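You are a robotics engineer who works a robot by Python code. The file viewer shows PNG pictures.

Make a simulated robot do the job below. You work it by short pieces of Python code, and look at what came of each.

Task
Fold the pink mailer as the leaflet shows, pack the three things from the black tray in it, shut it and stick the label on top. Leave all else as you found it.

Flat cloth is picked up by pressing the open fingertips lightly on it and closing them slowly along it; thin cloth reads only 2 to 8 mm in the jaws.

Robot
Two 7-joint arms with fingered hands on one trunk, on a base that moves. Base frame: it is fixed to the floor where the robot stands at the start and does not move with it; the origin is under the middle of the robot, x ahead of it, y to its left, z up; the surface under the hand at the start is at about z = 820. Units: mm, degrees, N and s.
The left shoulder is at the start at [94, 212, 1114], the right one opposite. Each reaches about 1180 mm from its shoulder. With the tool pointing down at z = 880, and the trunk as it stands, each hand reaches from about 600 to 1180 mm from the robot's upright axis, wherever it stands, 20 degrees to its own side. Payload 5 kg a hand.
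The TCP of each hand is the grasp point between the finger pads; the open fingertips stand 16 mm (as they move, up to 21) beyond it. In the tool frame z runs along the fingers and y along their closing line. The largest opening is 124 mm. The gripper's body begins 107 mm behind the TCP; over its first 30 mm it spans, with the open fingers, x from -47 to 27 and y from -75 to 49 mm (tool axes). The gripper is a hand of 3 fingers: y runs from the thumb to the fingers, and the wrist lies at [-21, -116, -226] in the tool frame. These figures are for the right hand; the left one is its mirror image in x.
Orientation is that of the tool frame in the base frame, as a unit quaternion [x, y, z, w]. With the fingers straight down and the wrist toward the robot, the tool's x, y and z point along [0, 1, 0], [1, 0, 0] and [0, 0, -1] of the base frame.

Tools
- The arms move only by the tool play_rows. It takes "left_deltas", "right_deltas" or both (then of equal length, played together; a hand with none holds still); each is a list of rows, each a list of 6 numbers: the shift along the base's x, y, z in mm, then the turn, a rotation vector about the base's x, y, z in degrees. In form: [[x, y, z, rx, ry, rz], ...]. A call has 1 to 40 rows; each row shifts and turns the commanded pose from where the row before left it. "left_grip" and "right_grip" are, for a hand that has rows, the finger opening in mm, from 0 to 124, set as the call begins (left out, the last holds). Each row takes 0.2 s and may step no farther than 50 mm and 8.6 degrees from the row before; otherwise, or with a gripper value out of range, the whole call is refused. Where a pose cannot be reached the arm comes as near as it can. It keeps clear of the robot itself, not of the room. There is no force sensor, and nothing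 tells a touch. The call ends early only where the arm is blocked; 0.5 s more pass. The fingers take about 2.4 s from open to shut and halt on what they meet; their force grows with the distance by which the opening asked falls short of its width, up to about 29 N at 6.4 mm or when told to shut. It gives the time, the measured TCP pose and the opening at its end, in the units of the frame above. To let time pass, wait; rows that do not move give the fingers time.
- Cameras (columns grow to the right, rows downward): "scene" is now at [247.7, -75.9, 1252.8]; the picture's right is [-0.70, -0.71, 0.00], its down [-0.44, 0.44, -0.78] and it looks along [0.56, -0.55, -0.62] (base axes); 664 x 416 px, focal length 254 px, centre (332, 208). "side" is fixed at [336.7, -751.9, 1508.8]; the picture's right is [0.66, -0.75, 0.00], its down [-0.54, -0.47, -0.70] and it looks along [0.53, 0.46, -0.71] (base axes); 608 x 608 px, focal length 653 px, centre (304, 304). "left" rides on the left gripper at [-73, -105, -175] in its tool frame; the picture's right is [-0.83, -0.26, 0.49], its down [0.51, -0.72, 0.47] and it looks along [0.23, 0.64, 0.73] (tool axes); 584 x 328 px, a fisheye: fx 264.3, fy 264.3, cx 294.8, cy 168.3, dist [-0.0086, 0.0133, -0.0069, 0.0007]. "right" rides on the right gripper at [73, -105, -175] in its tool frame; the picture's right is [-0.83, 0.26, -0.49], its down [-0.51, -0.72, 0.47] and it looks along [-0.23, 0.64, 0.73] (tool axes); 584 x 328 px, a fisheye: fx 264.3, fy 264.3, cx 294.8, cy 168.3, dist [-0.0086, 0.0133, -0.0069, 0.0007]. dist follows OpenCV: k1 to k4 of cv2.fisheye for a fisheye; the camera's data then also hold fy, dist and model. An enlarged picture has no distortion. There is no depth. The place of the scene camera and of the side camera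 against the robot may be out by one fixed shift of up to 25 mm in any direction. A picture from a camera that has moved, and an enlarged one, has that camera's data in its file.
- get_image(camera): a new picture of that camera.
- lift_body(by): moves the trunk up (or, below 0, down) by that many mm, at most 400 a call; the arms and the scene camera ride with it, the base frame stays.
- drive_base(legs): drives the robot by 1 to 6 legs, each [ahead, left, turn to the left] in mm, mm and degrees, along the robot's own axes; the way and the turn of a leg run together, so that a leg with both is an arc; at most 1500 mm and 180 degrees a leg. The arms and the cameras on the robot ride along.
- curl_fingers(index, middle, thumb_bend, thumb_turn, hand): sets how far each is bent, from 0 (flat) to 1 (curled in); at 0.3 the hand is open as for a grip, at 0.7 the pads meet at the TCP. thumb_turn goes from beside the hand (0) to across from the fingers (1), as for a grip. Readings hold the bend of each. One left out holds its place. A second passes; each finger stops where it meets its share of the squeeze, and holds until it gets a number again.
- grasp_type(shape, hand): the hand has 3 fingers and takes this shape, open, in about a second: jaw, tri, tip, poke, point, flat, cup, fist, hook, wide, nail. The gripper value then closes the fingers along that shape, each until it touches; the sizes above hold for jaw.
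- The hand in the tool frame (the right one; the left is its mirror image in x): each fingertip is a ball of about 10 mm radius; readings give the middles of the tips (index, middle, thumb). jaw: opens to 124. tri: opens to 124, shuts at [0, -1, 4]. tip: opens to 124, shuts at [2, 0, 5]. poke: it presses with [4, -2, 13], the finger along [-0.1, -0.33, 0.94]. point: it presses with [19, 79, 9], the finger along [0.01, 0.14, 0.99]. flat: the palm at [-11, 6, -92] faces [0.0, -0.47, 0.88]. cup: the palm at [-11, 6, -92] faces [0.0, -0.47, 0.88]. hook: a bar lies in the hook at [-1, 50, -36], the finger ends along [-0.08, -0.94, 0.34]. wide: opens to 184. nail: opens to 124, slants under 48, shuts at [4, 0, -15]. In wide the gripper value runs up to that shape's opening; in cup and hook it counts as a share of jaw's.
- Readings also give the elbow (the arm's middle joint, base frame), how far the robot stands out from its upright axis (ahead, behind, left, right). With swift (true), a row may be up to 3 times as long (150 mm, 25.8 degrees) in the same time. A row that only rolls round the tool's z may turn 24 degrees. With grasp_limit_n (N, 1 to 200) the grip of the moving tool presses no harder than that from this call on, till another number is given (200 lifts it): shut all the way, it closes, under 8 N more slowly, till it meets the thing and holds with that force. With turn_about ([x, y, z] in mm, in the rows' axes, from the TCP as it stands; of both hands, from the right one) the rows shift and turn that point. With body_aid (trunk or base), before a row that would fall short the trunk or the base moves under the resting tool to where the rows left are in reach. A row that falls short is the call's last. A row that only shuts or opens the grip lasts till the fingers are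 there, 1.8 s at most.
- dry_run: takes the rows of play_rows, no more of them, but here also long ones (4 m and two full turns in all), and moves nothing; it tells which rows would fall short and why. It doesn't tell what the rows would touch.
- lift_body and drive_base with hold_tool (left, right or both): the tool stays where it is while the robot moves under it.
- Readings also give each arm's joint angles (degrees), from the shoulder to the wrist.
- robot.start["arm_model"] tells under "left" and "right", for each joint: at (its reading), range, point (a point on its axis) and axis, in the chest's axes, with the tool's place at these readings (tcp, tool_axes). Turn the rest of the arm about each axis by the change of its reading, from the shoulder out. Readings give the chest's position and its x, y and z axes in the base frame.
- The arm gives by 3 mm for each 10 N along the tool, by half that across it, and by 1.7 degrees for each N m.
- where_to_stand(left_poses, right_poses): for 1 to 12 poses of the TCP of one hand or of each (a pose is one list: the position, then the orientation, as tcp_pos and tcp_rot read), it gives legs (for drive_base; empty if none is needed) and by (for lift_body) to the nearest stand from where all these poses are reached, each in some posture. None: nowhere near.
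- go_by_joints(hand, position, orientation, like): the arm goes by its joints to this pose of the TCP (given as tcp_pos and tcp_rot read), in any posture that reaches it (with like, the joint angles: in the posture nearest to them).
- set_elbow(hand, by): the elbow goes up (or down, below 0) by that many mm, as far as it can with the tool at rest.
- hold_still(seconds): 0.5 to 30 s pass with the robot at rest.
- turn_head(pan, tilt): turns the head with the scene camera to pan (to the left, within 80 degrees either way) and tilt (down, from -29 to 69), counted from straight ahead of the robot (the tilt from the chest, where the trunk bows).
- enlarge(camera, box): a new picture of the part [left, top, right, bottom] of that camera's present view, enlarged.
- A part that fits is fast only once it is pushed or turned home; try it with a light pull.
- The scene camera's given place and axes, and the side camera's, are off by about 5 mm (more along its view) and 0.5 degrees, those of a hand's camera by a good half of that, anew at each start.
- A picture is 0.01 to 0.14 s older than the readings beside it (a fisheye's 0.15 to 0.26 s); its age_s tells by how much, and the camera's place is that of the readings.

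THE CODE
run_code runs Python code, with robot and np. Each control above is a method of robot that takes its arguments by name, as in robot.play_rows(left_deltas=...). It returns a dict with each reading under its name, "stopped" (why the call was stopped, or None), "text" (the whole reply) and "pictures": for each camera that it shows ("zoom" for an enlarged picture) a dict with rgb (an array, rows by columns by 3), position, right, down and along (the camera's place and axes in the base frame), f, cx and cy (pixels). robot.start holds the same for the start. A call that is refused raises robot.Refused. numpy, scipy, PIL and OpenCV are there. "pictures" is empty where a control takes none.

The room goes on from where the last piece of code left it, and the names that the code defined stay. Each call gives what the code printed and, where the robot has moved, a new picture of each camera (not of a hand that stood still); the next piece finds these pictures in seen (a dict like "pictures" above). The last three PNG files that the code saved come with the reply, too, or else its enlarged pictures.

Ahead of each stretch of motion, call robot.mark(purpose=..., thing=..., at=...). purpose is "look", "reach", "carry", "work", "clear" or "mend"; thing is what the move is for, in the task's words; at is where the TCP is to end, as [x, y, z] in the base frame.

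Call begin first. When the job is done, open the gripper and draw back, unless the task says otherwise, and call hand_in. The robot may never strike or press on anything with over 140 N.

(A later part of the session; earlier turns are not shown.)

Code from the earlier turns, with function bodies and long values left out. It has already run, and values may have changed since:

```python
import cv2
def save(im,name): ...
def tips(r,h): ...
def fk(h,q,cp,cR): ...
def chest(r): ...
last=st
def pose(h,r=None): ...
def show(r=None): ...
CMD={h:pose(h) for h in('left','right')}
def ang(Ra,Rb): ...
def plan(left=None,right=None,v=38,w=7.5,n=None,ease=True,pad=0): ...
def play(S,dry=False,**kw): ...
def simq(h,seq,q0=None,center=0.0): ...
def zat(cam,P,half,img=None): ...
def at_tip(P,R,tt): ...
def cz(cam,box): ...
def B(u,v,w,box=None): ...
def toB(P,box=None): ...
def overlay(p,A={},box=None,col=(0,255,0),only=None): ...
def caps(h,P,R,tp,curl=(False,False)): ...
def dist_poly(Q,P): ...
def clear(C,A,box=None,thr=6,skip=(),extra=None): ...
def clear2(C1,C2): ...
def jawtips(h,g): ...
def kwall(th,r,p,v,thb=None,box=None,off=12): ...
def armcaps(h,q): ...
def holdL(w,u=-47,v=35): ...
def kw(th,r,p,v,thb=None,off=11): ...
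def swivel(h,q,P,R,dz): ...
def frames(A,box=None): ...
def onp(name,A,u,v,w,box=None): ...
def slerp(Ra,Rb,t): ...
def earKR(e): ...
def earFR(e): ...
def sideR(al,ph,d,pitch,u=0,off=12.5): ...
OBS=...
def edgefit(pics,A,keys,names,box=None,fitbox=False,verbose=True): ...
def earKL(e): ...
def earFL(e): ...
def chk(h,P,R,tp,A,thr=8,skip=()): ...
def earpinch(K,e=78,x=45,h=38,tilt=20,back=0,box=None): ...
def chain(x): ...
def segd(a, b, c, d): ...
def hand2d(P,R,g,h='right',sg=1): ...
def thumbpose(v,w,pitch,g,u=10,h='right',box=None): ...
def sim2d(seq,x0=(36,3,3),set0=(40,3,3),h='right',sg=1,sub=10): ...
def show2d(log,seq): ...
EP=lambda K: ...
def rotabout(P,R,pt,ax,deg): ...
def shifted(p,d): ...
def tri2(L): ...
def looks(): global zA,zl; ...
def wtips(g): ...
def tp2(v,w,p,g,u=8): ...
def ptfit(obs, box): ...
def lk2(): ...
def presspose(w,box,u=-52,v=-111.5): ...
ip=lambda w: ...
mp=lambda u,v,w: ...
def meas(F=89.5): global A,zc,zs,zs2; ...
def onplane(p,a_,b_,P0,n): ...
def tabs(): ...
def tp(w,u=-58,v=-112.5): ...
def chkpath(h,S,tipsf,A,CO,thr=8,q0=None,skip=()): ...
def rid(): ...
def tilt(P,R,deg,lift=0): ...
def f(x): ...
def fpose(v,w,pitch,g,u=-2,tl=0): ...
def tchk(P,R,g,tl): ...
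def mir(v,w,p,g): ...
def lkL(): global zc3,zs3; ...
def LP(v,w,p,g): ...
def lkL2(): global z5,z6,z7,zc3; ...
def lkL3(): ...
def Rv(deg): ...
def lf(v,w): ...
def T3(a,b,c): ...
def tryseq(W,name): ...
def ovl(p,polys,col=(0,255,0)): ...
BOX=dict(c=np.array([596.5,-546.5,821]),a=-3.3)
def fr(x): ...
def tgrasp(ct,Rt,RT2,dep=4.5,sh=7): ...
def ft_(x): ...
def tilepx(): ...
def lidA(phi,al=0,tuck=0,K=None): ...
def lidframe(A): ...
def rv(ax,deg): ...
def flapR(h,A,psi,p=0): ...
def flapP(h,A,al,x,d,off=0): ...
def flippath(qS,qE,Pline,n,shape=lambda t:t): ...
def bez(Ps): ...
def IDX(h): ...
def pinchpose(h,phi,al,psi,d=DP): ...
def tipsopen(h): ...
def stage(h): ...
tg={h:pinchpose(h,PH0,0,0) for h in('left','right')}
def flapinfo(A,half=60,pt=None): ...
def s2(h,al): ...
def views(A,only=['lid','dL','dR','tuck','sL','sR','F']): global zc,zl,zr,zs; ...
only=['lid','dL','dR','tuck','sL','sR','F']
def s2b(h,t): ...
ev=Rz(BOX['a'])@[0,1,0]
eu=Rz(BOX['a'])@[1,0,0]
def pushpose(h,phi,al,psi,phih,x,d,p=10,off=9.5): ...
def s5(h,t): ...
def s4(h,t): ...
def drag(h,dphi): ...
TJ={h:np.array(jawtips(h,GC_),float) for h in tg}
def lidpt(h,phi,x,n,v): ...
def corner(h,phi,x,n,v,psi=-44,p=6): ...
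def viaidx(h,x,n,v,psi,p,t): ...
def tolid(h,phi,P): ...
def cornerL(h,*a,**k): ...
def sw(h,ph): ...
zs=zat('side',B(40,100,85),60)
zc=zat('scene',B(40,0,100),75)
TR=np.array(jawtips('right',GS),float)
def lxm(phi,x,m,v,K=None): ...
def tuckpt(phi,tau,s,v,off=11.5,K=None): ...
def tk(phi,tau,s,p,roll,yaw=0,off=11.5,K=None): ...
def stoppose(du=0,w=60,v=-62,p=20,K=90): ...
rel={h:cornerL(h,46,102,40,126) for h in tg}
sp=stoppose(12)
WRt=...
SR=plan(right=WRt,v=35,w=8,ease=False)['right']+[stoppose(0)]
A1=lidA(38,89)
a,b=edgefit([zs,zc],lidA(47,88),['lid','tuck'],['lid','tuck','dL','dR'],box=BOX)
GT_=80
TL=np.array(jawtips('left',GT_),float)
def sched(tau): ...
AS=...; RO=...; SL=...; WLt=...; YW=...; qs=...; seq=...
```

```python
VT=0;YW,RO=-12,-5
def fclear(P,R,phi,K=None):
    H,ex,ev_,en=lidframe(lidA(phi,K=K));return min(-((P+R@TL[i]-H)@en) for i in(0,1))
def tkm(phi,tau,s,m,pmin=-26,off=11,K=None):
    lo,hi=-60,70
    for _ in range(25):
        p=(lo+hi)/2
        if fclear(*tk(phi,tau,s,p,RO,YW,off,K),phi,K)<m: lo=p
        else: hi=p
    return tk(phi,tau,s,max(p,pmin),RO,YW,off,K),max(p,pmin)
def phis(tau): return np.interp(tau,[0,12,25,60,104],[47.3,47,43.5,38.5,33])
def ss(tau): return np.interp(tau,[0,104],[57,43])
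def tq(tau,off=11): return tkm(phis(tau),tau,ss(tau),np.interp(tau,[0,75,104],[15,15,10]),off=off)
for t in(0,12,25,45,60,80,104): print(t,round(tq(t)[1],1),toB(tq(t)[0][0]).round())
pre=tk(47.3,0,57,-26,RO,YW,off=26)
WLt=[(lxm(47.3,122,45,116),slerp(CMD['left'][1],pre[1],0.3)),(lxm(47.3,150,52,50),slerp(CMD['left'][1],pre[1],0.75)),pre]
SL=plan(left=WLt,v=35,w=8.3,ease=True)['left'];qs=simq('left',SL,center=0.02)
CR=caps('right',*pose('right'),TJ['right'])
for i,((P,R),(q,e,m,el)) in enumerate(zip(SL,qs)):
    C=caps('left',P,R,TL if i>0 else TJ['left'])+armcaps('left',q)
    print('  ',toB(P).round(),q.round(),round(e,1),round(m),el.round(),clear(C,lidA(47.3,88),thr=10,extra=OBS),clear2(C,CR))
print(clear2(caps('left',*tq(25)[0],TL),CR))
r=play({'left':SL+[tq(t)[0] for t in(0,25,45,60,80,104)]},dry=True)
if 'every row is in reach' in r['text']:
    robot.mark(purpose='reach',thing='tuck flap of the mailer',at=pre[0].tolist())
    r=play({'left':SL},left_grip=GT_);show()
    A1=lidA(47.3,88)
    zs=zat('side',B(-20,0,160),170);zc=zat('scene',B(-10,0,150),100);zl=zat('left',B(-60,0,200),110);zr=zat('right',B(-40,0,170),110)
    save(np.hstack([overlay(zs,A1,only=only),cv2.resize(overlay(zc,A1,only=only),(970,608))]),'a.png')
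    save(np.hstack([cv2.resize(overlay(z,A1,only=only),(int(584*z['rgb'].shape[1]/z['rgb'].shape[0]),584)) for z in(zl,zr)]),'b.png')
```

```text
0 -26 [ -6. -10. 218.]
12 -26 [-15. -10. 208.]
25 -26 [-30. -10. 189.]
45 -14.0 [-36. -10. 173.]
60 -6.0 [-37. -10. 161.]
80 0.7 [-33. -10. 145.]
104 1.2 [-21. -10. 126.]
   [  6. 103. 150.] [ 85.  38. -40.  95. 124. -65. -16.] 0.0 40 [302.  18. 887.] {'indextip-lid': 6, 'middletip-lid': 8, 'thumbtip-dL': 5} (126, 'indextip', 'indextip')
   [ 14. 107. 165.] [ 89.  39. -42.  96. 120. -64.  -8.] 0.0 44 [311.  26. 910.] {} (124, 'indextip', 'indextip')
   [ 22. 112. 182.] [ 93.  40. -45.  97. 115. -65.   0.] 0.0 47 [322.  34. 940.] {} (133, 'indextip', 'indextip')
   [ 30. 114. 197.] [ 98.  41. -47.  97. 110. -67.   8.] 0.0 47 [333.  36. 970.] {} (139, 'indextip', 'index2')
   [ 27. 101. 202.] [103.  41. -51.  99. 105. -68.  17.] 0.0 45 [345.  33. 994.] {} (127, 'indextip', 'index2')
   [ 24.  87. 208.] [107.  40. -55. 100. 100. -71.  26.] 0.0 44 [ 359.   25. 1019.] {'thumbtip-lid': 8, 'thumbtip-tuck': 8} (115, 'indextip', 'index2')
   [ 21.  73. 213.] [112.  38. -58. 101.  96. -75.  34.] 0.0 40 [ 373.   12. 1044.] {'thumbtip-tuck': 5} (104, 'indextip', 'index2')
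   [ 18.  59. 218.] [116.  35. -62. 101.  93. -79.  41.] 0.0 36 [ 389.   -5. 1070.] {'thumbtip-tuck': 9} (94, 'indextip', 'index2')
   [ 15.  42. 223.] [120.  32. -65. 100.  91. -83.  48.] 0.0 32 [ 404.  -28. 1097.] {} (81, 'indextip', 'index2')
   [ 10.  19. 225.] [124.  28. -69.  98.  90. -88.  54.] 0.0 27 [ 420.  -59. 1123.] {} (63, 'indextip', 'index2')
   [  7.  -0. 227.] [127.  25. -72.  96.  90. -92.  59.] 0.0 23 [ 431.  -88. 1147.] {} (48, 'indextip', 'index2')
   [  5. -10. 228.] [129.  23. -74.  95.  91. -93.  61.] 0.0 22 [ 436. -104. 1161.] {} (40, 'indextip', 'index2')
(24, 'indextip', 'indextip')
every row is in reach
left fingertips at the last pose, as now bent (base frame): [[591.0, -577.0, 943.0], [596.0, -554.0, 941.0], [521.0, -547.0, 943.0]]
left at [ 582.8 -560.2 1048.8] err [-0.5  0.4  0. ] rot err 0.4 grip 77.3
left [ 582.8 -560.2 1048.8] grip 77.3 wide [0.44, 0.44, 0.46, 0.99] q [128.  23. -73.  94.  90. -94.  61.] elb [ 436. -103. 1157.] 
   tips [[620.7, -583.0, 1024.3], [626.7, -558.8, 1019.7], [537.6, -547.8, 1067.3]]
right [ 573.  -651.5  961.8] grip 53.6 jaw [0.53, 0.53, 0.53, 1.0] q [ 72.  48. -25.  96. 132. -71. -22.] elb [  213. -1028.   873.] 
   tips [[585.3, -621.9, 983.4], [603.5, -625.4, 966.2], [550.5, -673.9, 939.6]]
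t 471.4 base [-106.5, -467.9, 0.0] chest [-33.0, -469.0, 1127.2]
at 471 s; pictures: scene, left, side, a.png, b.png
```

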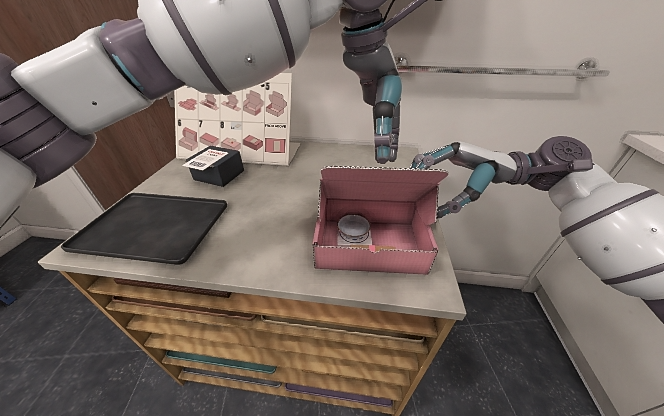

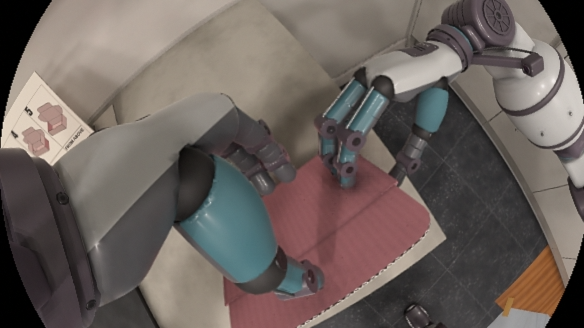

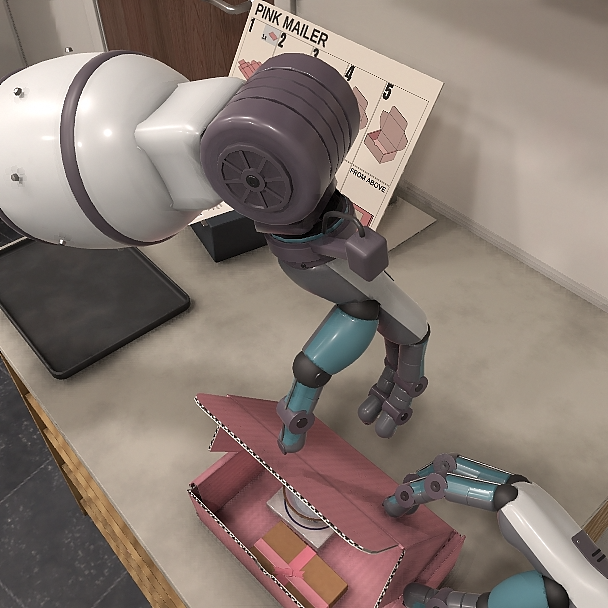

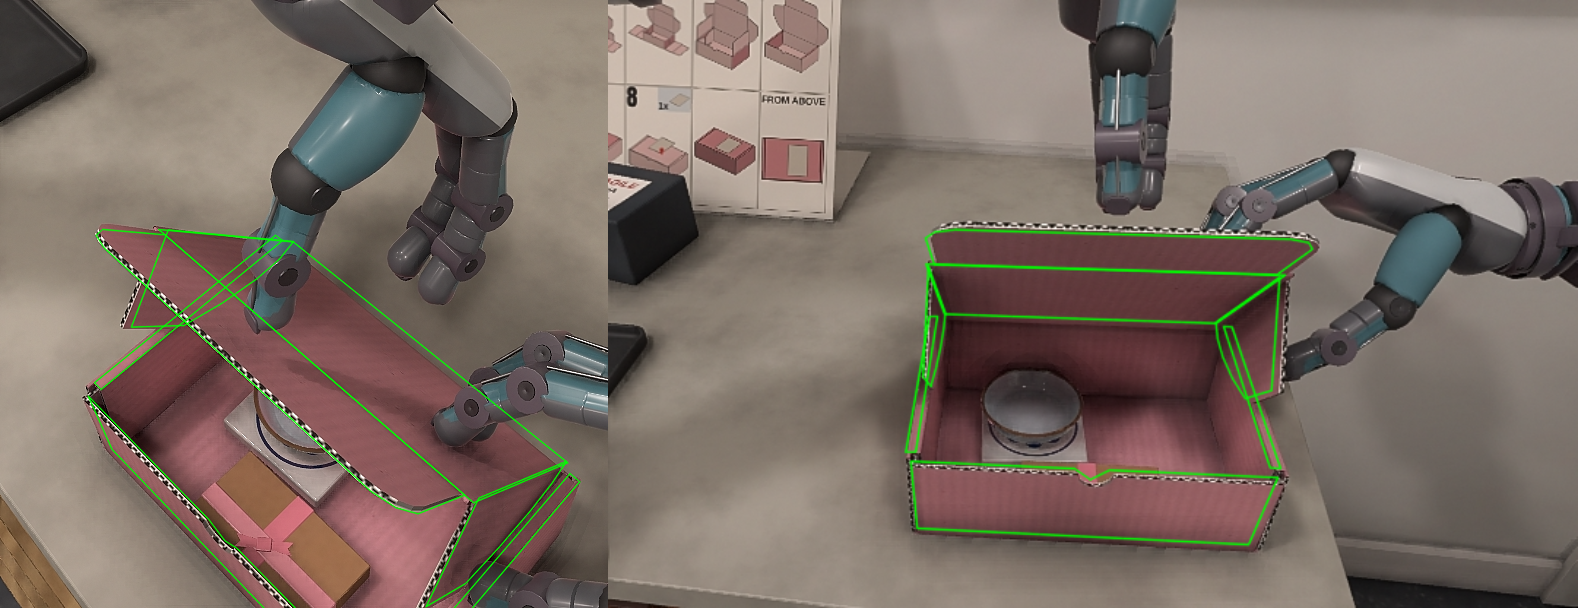

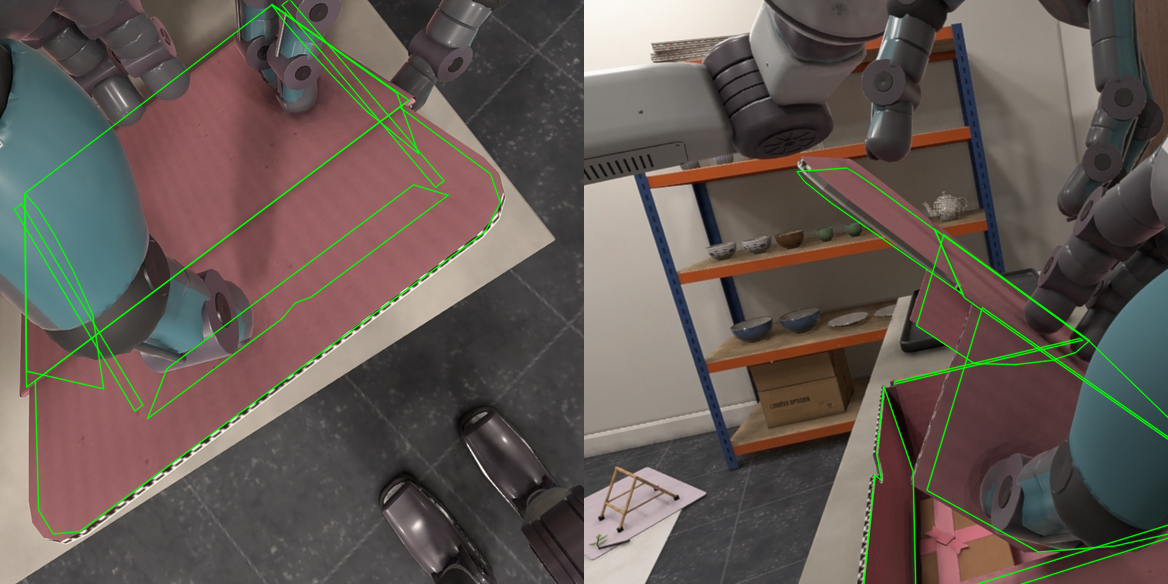

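```python
robot.mark(purpose='work',thing='tuck flap of the mailer',at=tq(25)[0][0].tolist())
r=play({'left':[tq(0,19)[0]]+[tq(t)[0] for t in(0,8,15,21,25)]});show()
def sideview(A):
    global zs,zc,zl,zr
    zs=zat('side',B(-20,0,130),170);zc=zat('scene',B(-10,0,130),100);zl=zat('left',B(-60,0,130),110);zr=zat('right',B(-40,0,130),120)
    save(np.hstack([overlay(zs,A,only=only),cv2.resize(overlay(zc,A,only=only),(970,608))]),'a.png')
    save(np.hstack([cv2.resize(overlay(z,A,only=only),(int(584*z['rgb'].shape[1]/z['rgb'].shape[0]),584)) for z in(zl,zr)]),'b.png')
sideview(lidA(43.5,88,25))
```

```text
left at [ 548.5 -557.1 1009.3] err [ 0.   1.3 -0.4] rot err 0.4 grip 80.1
left [ 548.5 -557.1 1009.3] grip 80.1 wide [0.44, 0.44, 0.44, 0.99] q [126.  25. -74. 102.  89. -92.  65.] elb [ 429.  -85. 1134.] 
   tips [[586.3, -580.1, 984.8], [592.4, -555.9, 980.2], [501.5, -544.0, 1029.3]]
right [ 572.7 -651.4  961.9] grip 53.6 jaw [0.53, 0.53, 0.53, 1.0] q [ 72.  48. -25.  96. 132. -71. -22.] elb [  213. -1028.   873.] 
   tips [[583.8, -623.0, 982.9], [603.2, -625.3, 966.3], [550.2, -673.8, 939.7]]
t 473.1 base [-106.4, -467.9, 0.0] chest [-32.2, -469.0, 1125.7]
at 473 s; pictures: scene, left, side, a.png, b.png
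```

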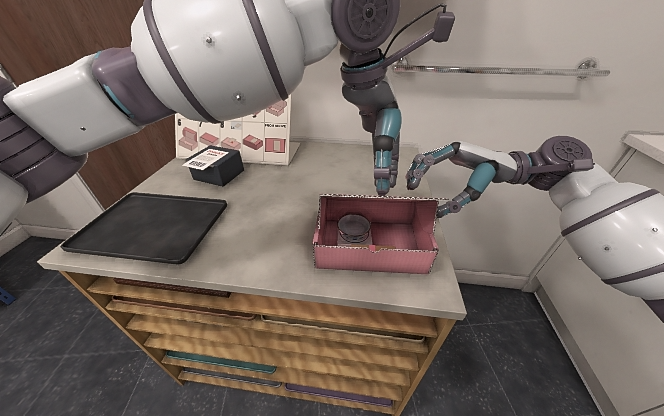

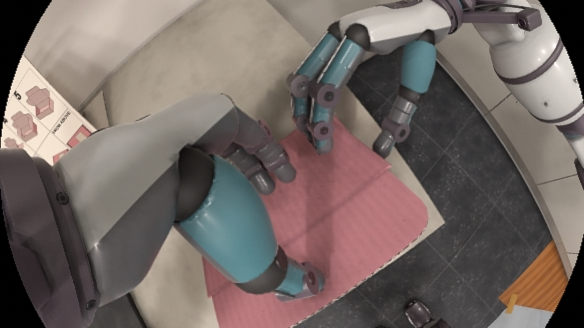

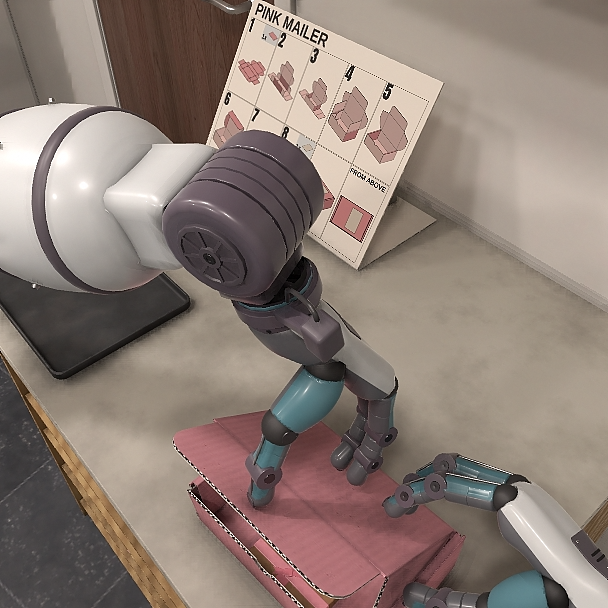

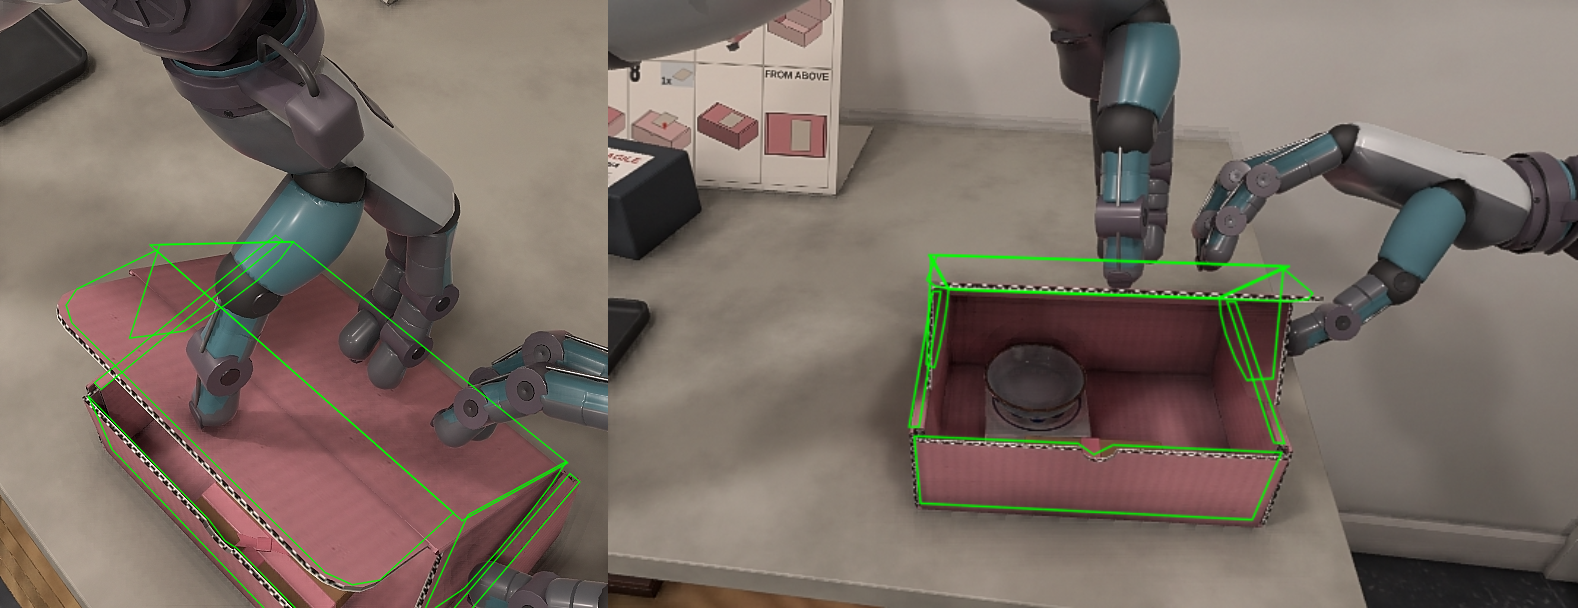

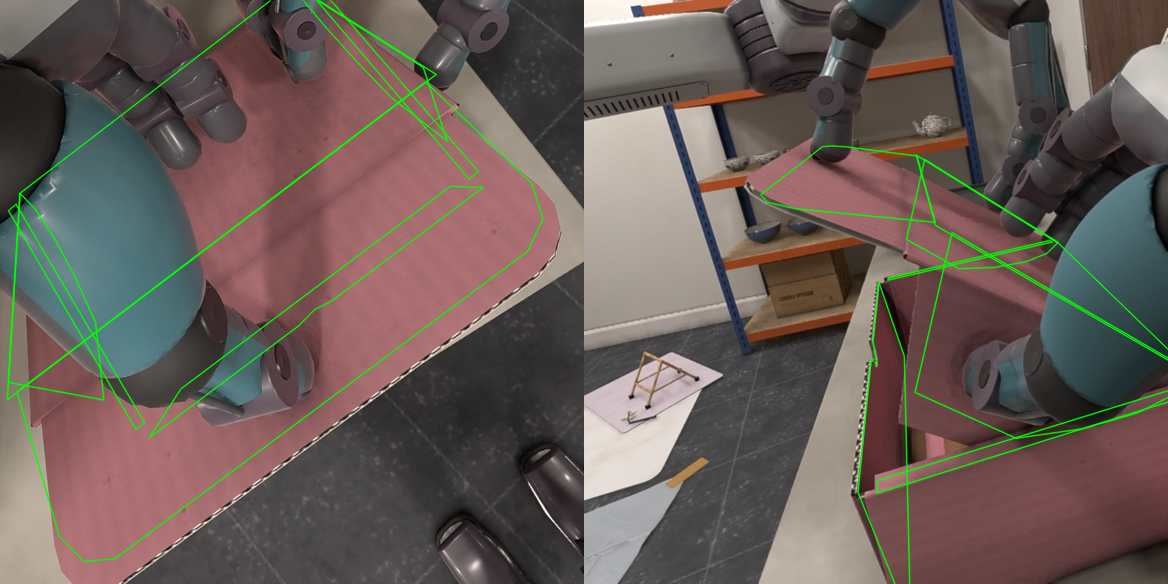

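```python
for pics in([zs],[zc],[zl],[zr],[zs,zl,zr]):
    a,b=edgefit(pics,lidA(37,88,3),['lid','tuck'],['lid','tuck','dL','dR'],box=BOX,verbose=False);print(round(180-a['K']-a['lid'],1),round(a['tuck'],1))
z=cz('right',[150,90,300,240]);save(np.hstack([z['rgb'],overlay(z,a,only=['lid','tuck','dR'])]),'c.png')
T=np.linalg.inv(frames(a)['tuck']);print(((T@np.r_[tips(last,'left')[2],1])[:3]-[301.5,0,1.35]).round(1))
```

```text
36.8 4.2
-8.0 -25.5
38.4 2.6
36.7 -4.5
37.7 7.1
[ 53.7   1.2 -14.8]
at 473 s; pictures: c.png
```

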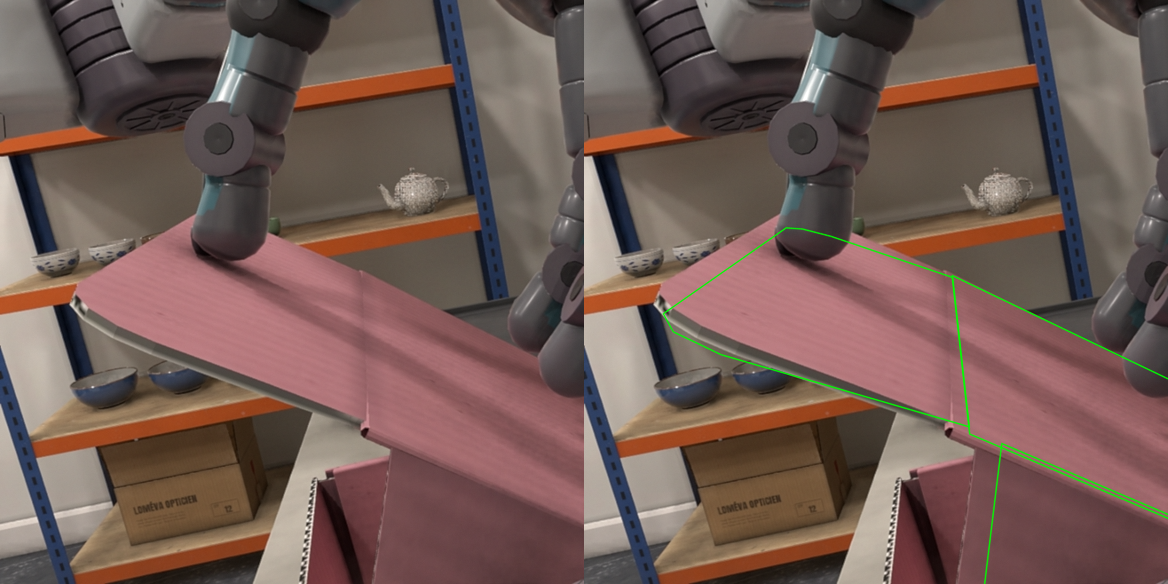

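```python
cp,cR=chest(last)
def tuckR(phi,tau,lead,psi=0,p=0): return flapR('right',lidA(phi-tau-lead),psi,p)
def rpinch(phi,tau,s,v,lead,psi=0,p=0,off=0): return at_tip(tuckpt(phi,tau,s,v,off),tuckR(phi,tau,lead,psi,p),[3,0,4.5])
for psi,p in((0,0),(-10,0),(-10,15),(-10,-12)):
    seq=[rpinch(37,2,44,-128,0,psi,p),rpinch(37,2,44,-86,0,psi,p)]+[rpinch(37,t,44,-86,l,psi,p) for t,l in((5,15),(25,15),(50,15),(75,15))]
    AS=[lidA(37,89,t) for t in(2,2,5,25,50,75)]
    S=plan(right=[seq[0]],v=35,w=8,ease=False)['right'];qs=simq('right',S+seq[1:],center=0.03)
    print(psi,p,len(S))
    for k,((P,R),(q,e,m,el),A) in enumerate(zip(seq,qs[len(S)-1:],AS)):
        C=caps('right',P,R,jawtips('right',40 if k<2 else 3))+armcaps('right',q)
        print('  ',toB(P).round(),q.round(),round(e,1),round(m),el.round(),clear(C,A,thr=7,extra=OBS))
```

```text
0 0 6
   [ -74. -133.  190.] [ 39.  23.  14. 117. 130. -54. -26.] 0.0 27 [  51. -877.  682.] {}
   [-74. -91. 190.] [ 40.  20.  11. 119. 125. -52. -25.] 0.0 25 [  59. -851.  672.] {}
   [-75. -90. 189.] [ 45.  13.  14. 114. 129. -65. -41.] 0.0 30 [  99. -794.  662.] {'index2-tuck': 4, 'index3-tuck': 5, 'indextip-tuck': -2, 'middletip-tuck': 4, 'thumbtip-tuck': 0}
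   [-80. -90. 176.] [ 49.   8.  16. 108. 133. -80. -59.] 0.0 31 [ 134. -760.  665.] {'index2-tuck': 4, 'index3-tuck': 4, 'indextip-tuck': -2, 'middletip-tuck': 4, 'thumbtip-tuck': 0}
   [-80. -90. 158.] [ 54.   7.  16. 101. 136. -96. -79.] 0.0 19 [ 177. -752.  681.] {'index2-tuck': 4, 'index3-tuck': 5, 'indextip-tuck': -2, 'middletip-tuck': 4, 'thumbtip-tuck': 0}
   [-73. -91. 142.] [  59.   10.   13.   96.  136. -109. -101.] 0.0 6 [ 213. -769.  702.] {'index2-tuck': 4, 'index3-tuck': 5, 'indextip-tuck': -2, 'middletip-tuck': 4, 'thumb2-dR': -2, 'thumbtip-tuck': 0, 'thumbtip-dR': 0}
-10 0 5
   [ -73. -132.  191.] [ 42.  32.  10. 115. 132. -57. -25.] 0.0 29 [  73. -937.  718.] {}
   [-73. -90. 191.] [ 44.  28.   7. 117. 127. -55. -23.] 0.0 27 [  84. -912.  706.] {}
   [-74. -90. 190.] [ 47.  21.  10. 114. 128. -66. -39.] 0.0 30 [ 113. -859.  688.] {'index2-tuck': 7, 'indextip-tuck': -2, 'middletip-tuck': 4, 'thumb2-tuck': 5, 'thumbtip-tuck': -1}
   [-80. -90. 177.] [ 50.  16.  13. 110. 130. -78. -57.] 0.0 34 [ 137. -820.  681.] {'index2-tuck': 7, 'indextip-tuck': -2, 'middletip-tuck': 4, 'thumb2-tuck': 5, 'thumbtip-tuck': -1}
   [-81. -90. 159.] [ 53.  13.  14. 106. 131. -91. -79.] 0.0 24 [ 166. -800.  686.] {'index2-tuck': 7, 'indextip-tuck': -2, 'middletip-tuck': 4, 'thumb2-tuck': 5, 'thumbtip-tuck': -1}
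   [-74. -90. 142.] [  57.   14.   13.  102.  131. -103. -101.] 0.0 12 [ 191. -803.  699.] {'index2-tuck': 7, 'indextip-tuck': -2, 'middletip-tuck': 4, 'thumb2-tuck': 5, 'thumb2-dR': 3, 'thumbtip-tuck': -1, 'thumbtip-dR': 5}
-10 15 5
   [ -74. -133.  192.] [ 37.  39.  11. 123. 123. -44. -24.] 0.0 21 [  33. -987.  748.] {}
   [-74. -91. 192.] [ 39.  38.   6. 125. 118. -41. -21.] 0.0 19 [  47. -975.  741.] {}
   [-76. -91. 190.] [ 41.  26.  11. 122. 121. -52. -42.] 0.0 22 [  64. -898.  694.] {'index2-tuck': 5, 'index3-tuck': 6, 'indextip-tuck': -2, 'middletip-tuck': 5, 'thumb2-tuck': 6, 'thumbtip-tuck': -1}
   [-82. -91. 177.] [ 43.  17.  14. 118. 126. -65. -64.] 0.0 26 [  81. -830.  669.] {'index2-tuck': 5, 'index3-tuck': 6, 'indextip-tuck': -3, 'middletip-tuck': 4, 'thumb2-tuck': 7, 'thumbtip-tuck': -1}
   [-82. -91. 158.] [ 46.  11.  17. 112. 130. -81. -88.] 0.0 32 [ 112. -783.  663.] {'index2-tuck': 5, 'index3-tuck': 6, 'indextip-tuck': -3, 'middletip-tuck': 4, 'thumb2-tuck': 7, 'thumbtip-tuck': -1}
   [-75. -91. 141.] [  51.   10.   17.  105.  132.  -96. -111.] 0.0 19 [ 149. -770.  673.] {'index2-tuck': 5, 'index3-tuck': 6, 'indextip-tuck': -2, 'middletip-tuck': 5, 'thumb2-tuck': 6, 'thumb2-dR': 6, 'thumbtip-tuck': -1, 'thumbtip-dR': 6}
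-10 -12 5
   [ -73. -132.  190.] [ 46.  27.   9. 109. 138. -66. -24.] 0.0 26 [ 103. -900.  705.] {}
   [-73. -90. 190.] [ 47.  23.   7. 111. 132. -64. -22.] 0.0 32 [ 112. -869.  692.] {}
   [-74. -90. 189.] [ 52.  18.   9. 107. 133. -75. -36.] 0.0 31 [ 150. -831.  690.] {'indextip-tuck': -2, 'middletip-tuck': 3, 'thumb2-tuck': 4, 'thumbtip-tuck': -1}
   [-79. -90. 177.] [ 55.  15.  11. 103. 133. -87. -52.] 0.0 28 [ 178. -809.  694.] {'indextip-tuck': -2, 'middletip-tuck': 3, 'thumb2-tuck': 4, 'thumbtip-tuck': 0}
   [-80. -90. 159.] [ 59.  14.  11. 101. 133. -99. -72.] 0.0 16 [ 206. -806.  708.] {'indextip-tuck': -2, 'middletip-tuck': 3, 'thumb2-tuck': 4, 'thumbtip-tuck': 0}
   [-73. -90. 143.] [  62.   17.    8.  100.  131. -108.  -95.] 0.0 7 [ 224. -823.  724.] {'indextip-tuck': -2, 'middletip-tuck': 3, 'thumb2-tuck': 3, 'thumb2-dR': 1, 'thumbtip-tuck': -1, 'thumbtip-dR': 3}
at 473 s; pictures: none, as the robot has not moved
```

```python
PS,PP,SP,VP=-10,12,49,-85
def phi2(t): return np.interp(t,[2,35,80],[37,43,44])
def lead(t): return np.interp(t,[2,6,20,80],[0,10,14,12])
def rp(t,v=VP): return rpinch(phi2(t),t,SP,v,lead(t),PS,PP)
def lf(t): return tkm(phi2(t),t,np.interp(t,[2,80],[54,49]),17,off=np.interp(t,[2,15,80],[13.5,18,17]))[0]
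print((lf(2)[0]-CMD['left'][0]).round(1),ang(lf(2)[1],CMD['left'][1]))
preR=rp(2,-132)
WR2=[(CMD['right'][0]+(preR[0]-CMD['right'][0])*0.35-ev*28,slerp(CMD['right'][1],preR[1],0.4)),preR]
SR=plan(right=WR2,v=30,w=7.5)['right']+[rp(2,-110),rp(2,-94),rp(2)]
TS=[4,7,12,18,25,32,39,46,53,60,67,73,78]
qs=simq('right',SR+[rp(t) for t in TS],center=0.03)
for i,((P,R),(q,e,m,el)) in enumerate(zip(SR+[rp(t) for t in TS],qs)):
    t=2 if i<len(SR) else TS[i-len(SR)];A=lidA(phi2(t),89,t)
    C=caps('right',P,R,jawtips('right',54 if i<len(SR) else 3))+armcaps('right',q);CL=caps('left',*lf(t),TL)
    print(t,toB(P).round(),q.round(),round(e,1),round(m),el.round(),clear(C,A,thr=7,extra=OBS),clear2(C,CL))
r=play({'right':SR+[rp(t) for t in TS],'left':[CMD['left']]*len(SR)+[lf(t) for t in TS]},dry=True)
print(max(ang(a[1],b[1]) for a,b in zip([rp(t) for t in [2]+TS[:-1]],[rp(t) for t in TS])))
```

```text
[-0.1  0.   1.6] 0.0
2 [  -3. -111.  146.] [ 69.  48. -20.  98. 131. -70. -22.] 0.0 33 [  196. -1030.   863.] {} (35, 'indextip', 'indextip')
2 [ -14. -126.  153.] [ 63.  49. -14. 101. 131. -66. -23.] 0.0 33 [  165. -1035.   846.] {} (54, 'indextip', 'indextip')
2 [ -27. -143.  161.] [ 55.  48.  -5. 105. 131. -63. -24.] 0.0 33 [  131. -1033.   824.] {} (74, 'middletip', 'index2')
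2 [ -42. -141.  171.] [ 49.  45.   1. 111. 129. -58. -24.] 0.0 33 [  102. -1020.   796.] {} (79, 'middletip', 'index2')
2 [ -58. -139.  181.] [ 44.  41.   7. 116. 127. -54. -23.] 0.0 28 [   74. -1000.   768.] {} (88, 'middletip', 'index2')
2 [ -71. -138.  190.] [ 40.  37.  11. 120. 124. -51. -23.] 0.0 24 [  53. -976.  743.] {} (98, 'middletip', 'index2')
2 [ -78. -137.  194.] [ 38.  34.  13. 122. 122. -50. -22.] 0.0 22 [  44. -957.  727.] {} (104, 'middletip', 'index2')
2 [ -78. -115.  194.] [ 39.  33.  12. 123. 119. -49. -20.] 0.0 21 [  51. -945.  720.] {} (82, 'indextip', 'thumb2')
2 [-78. -99. 194.] [ 40.  31.  10. 124. 116. -49. -19.] 0.0 20 [  57. -935.  714.] {} (66, 'indextip', 'thumb2')
2 [-78. -90. 194.] [ 40.  30.  10. 124. 114. -49. -18.] 0.0 20 [  61. -926.  709.] {} (57, 'indextip', 'thumb2')
4 [-78. -90. 194.] [ 41.  26.  11. 123. 116. -53. -25.] 0.0 21 [  69. -898.  695.] {'indextip-tuck': -1, 'middletip-tuck': 2, 'thumb2-tuck': 6, 'thumbtip-tuck': 0} (61, 'indextip', 'thumbtip')
7 [-79. -90. 194.] [ 42.  22.  13. 122. 117. -57. -34.] 0.0 22 [  78. -868.  683.] {'index2-tuck': 7, 'indextip-tuck': -2, 'middletip-tuck': 3, 'thumb2-tuck': 6, 'thumbtip-tuck': 0} (61, 'indextip', 'thumbtip')
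12 [-79. -90. 193.] [ 43.  19.  14. 121. 118. -61. -40.] 0.0 23 [  86. -847.  676.] {'index2-tuck': 6, 'index3-tuck': 7, 'indextip-tuck': -2, 'middletip-tuck': 3, 'thumb2-tuck': 6, 'thumbtip-tuck': 0} (61, 'indextip', 'thumbtip')
18 [-79. -90. 191.] [ 44.  17.  15. 120. 120. -64. -46.] 0.0 24 [  96. -826.  671.] {'index2-tuck': 6, 'index3-tuck': 6, 'indextip-tuck': -2, 'middletip-tuck': 4, 'thumb2-tuck': 6, 'thumbtip-tuck': -1} (61, 'indextip', 'thumbtip')
25 [-78. -90. 190.] [ 46.  14.  16. 118. 121. -68. -53.] 0.0 26 [ 105. -810.  668.] {'index2-tuck': 6, 'index3-tuck': 6, 'indextip-tuck': -2, 'middletip-tuck': 4, 'thumb2-tuck': 6, 'thumbtip-tuck': -1} (61, 'indextip', 'thumbtip')
32 [-77. -90. 187.] [ 47.  13.  17. 117. 122. -71. -58.] 0.0 27 [ 113. -797.  667.] {'index2-tuck': 6, 'index3-tuck': 6, 'indextip-tuck': -2, 'middletip-tuck': 4, 'thumb2-tuck': 6, 'thumbtip-tuck': 0} (61, 'indextip', 'thumbtip')
39 [-77. -90. 183.] [ 47.  11.  17. 115. 124. -75. -64.] 0.0 29 [ 121. -785.  666.] {'index2-tuck': 6, 'index3-tuck': 6, 'indextip-tuck': -2, 'middletip-tuck': 4, 'thumb2-tuck': 6, 'thumbtip-tuck': 0} (61, 'indextip', 'thumbtip')
46 [-77. -90. 178.] [ 48.  10.  18. 114. 125. -79. -71.] 0.0 30 [ 128. -776.  666.] {'index2-tuck': 6, 'index3-tuck': 6, 'indextip-tuck': -2, 'middletip-tuck': 4, 'thumb2-tuck': 6, 'thumbtip-tuck': 0} (61, 'indextip', 'thumbtip')
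53 [-76. -90. 173.] [ 49.   9.  18. 112. 127. -82. -78.] 0.0 32 [ 135. -770.  668.] {'index2-tuck': 6, 'index3-tuck': 6, 'indextip-tuck': -2, 'middletip-tuck': 4, 'thumb2-tuck': 6, 'thumbtip-tuck': 0} (61, 'indextip', 'thumbtip')
60 [-75. -90. 168.] [ 50.   9.  18. 110. 128. -86. -84.] 0.0 29 [ 142. -767.  670.] {'index2-tuck': 6, 'index3-tuck': 7, 'indextip-tuck': -2, 'middletip-tuck': 4, 'thumb2-tuck': 6, 'thumbtip-tuck': 0} (61, 'indextip', 'thumbtip')
67 [-73. -90. 162.] [ 51.   9.  18. 108. 129. -89. -91.] 0.0 26 [ 150. -767.  672.] {'index2-tuck': 6, 'index3-tuck': 7, 'indextip-tuck': -2, 'middletip-tuck': 4, 'thumb2-tuck': 6, 'thumbtip-tuck': 0} (61, 'indextip', 'thumbtip')
73 [-70. -90. 158.] [ 52.   9.  17. 107. 130. -92. -97.] 0.0 23 [ 156. -769.  675.] {'index2-tuck': 6, 'index3-tuck': 7, 'indextip-tuck': -2, 'middletip-tuck': 4, 'thumb2-tuck': 6, 'thumbtip-tuck': 0} (61, 'indextip', 'thumbtip')
78 [-68. -90. 155.] [  53.   10.   16.  106.  131.  -94. -101.] 0.0 21 [ 161. -773.  678.] {'index2-tuck': 6, 'index3-tuck': 7, 'indextip-tuck': -2, 'middletip-tuck': 4, 'thumb2-tuck': 6, 'thumb2-dR': 6, 'thumbtip-tuck': 0, 'thumbtip-dR': 7} (61, 'indextip', 'thumbtip')
every row is in reach
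left fingertips at the last pose, as now bent (base frame): [[594.0, -580.0, 980.0], [601.0, -557.0, 977.0], [499.0, -544.0, 989.0]]
right fingertips at the last pose, as now bent (base frame): [[475.0, -619.0, 995.0], [491.0, -625.0, 1014.0], [532.0, -638.0, 952.0]]
7.740259740259736
at 473 s; pictures: scene, side
```

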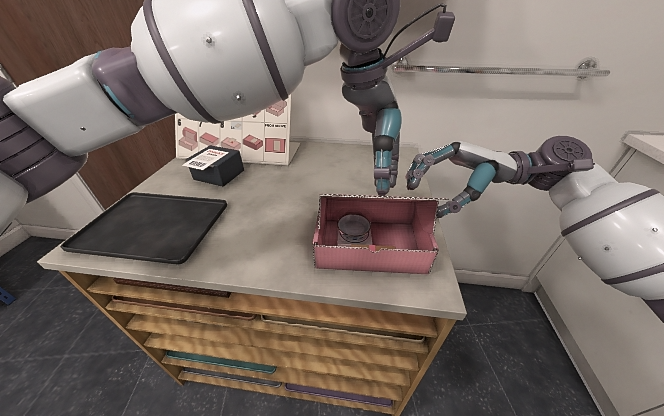

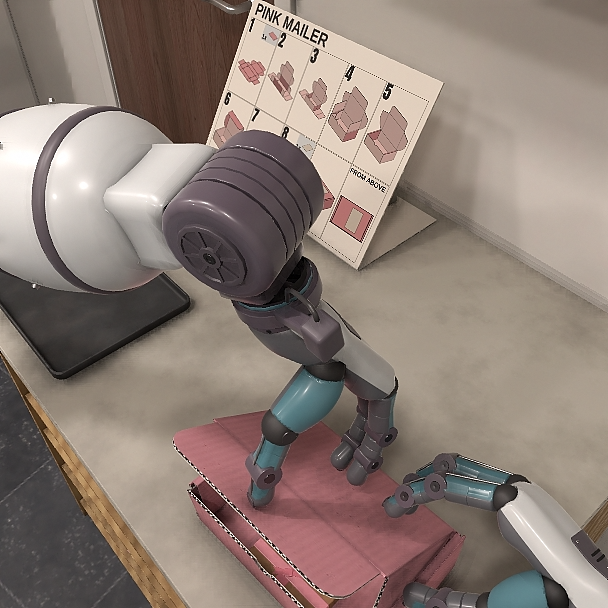

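```python
for (q,e,m,el) in qs[::4]+[qs[-1]]:
    f=fk('right',q,cp,cR);Q=np.linspace(f[2][3],f[2][5],30)
    edge=np.array([[403,-703,z] for z in range(600,825,10)]+[[403+707*t,-703-97*t,821] for t in np.linspace(0,.5,30)])
    print(round(np.linalg.norm(Q[:,None]-edge[None],axis=2).min()),f[2][5].round(),end='; ')
robot.mark(purpose='reach',thing='tuck flap of the mailer',at=rp(2)[0].tolist())
r=play({'right':SR});show()
A1=lidA(37,89,2)
def tuckinfo(A):
    T=np.linalg.inv(frames(A)['tuck'])
    for h in tg: print(h,[((T@np.r_[t,1])[:3]-[301.5,0,1.35]).round(1) for t in np.array(tips(last,h))])
tuckinfo(A1);sideview(A1)
```

```text
262 [ 595. -910. 1013.]; 270 [ 457. -933.  981.]; 220 [ 415. -881.  969.]; 183 [ 435. -873.  948.]; 152 [ 468. -875.  926.]; 136 [ 508. -878.  907.]; 135 [ 526. -879.  905.]; right at [ 495.  -632.7 1017.3] err [-0.3  2.2  2. ] rot err 0.5 grip 53.1
left [ 548.4 -557.3 1009.3] grip 83.1 wide [0.44, 0.44, 0.42, 0.99] q [126.  25. -75. 102.  89. -92.  65.] elb [ 432.  -88. 1133.] 
   tips [[586.2, -580.3, 984.8], [592.4, -556.2, 980.3], [502.2, -543.6, 1027.7]]
right [ 495.  -632.7 1017.3] grip 53.1 jaw [0.53, 0.53, 0.54, 1.0] q [ 39.  48.  -0. 124. 135. -33. -34.] elb [   42. -1033.   795.] 
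   tips [[508.8, -620.3, 1049.3], [530.0, -626.5, 1036.4], [473.9, -634.3, 984.9]]
t 476.3 base [-106.4, -467.9, 0.0] chest [-32.7, -469.3, 1127.7]
left [array([-42. , -29.8, -26. ]), array([-48.4,  -5.3, -24.9]), array([ 53.2,   1.5, -11.6])]
right [array([ 56.2, -74.6, -35.9]), array([ 31.1, -79.5, -37.7]), array([ 47.1, -90.8,  36.4])]
at 476 s; pictures: scene, right, left, side, a.png, b.png
```

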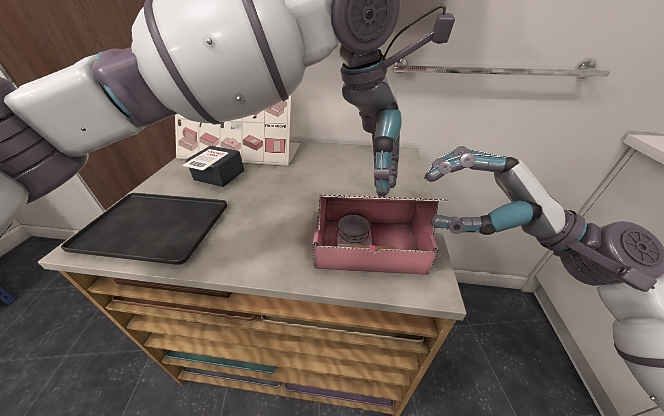

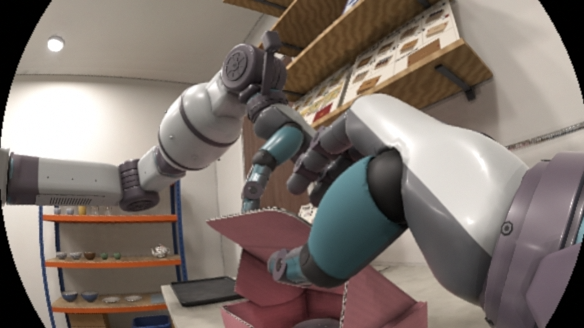

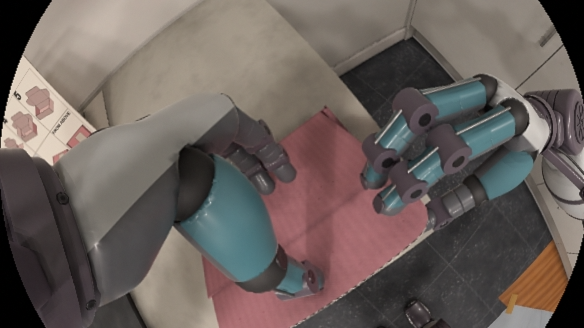

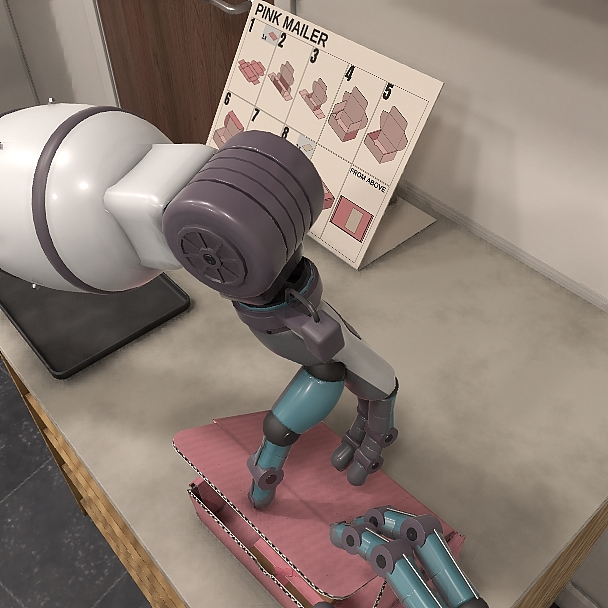

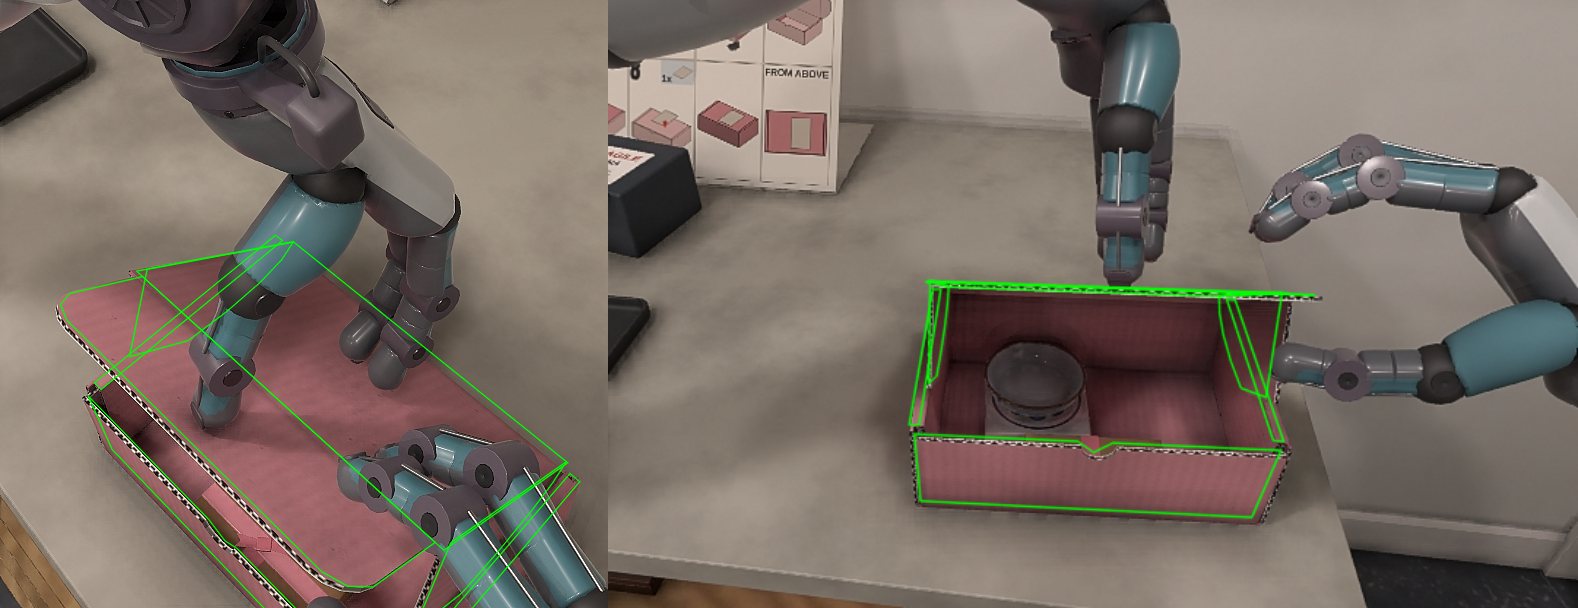

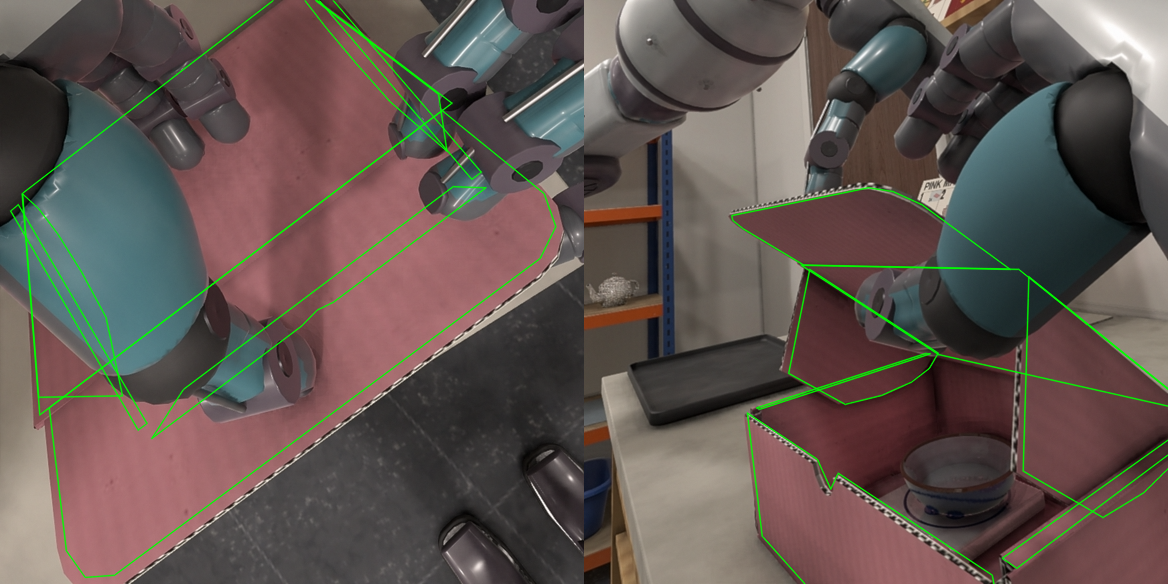

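```python
robot.mark(purpose='work',thing='tuck flap of the mailer',at=rp(78)[0].tolist())
r=play({'right':[rp(2)]*2},right_grip=0,grasp_limit_n=200)
tuckinfo(A1)
T1=[4,7,12,18,25,32]
r=play({'right':[rp(t) for t in T1],'left':[lf(t) for t in T1]});show()
A1=lidA(phi2(32),89,32);tuckinfo(A1);sideview(A1)
```

```text
right at [ 495.1 -632.5 1017. ] err [-0.2  2.4  1.7] rot err 0.4 grip 0.6
left [array([-41.7, -29.9, -25.9]), array([-48.1,  -5.4, -24.8]), array([ 53.7,   0.8, -12.6])]
right [array([ 57.4, -80.8,  -8.1]), array([ 32.5, -86. ,  -9. ]), array([ 48.3, -85.9,   9.5])]
right at [ 493.8 -633.6 1010.4] err [-2.4  1.3  1.9] rot err 0.6 grip 0.2
left at [ 546.9 -558.4 1008.8] err [ 0.3 -0.2  0. ] rot err 0.5 grip 79.2
left [ 546.9 -558.4 1008.8] grip 79.2 wide [0.44, 0.44, 0.45, 0.99] q [126.  26. -75. 104.  87. -91.  66.] elb [ 429.  -78. 1135.] 
   tips [[585.5, -581.4, 985.6], [591.8, -557.3, 981.2], [500.3, -545.3, 1026.5]]
right [ 493.8 -633.6 1010.4] grip 0.2 jaw [0.69, 0.72, 0.69, 1.0] q [ 43.  28.   6. 117. 137. -58. -71.] elb [  78. -912.  704.] 
   tips [[487.2, -624.7, 1017.6], [508.1, -634.7, 1013.5], [492.8, -632.4, 998.8]]
t 481.5 base [-106.4, -467.9, 0.0] chest [-32.8, -469.2, 1127.9]
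left [array([-41.3, -31. ,   5.6]), array([-46.7,  -6.5,   9.1]), array([ 52. ,  -0.3, -18.7])]
right [array([ 58.3, -80.3,  -8.5]), array([ 36.5, -89. ,  -8.4]), array([ 49. , -87.7,   8.9])]
at 482 s; pictures: scene, right, left, side, a.png, b.png
```

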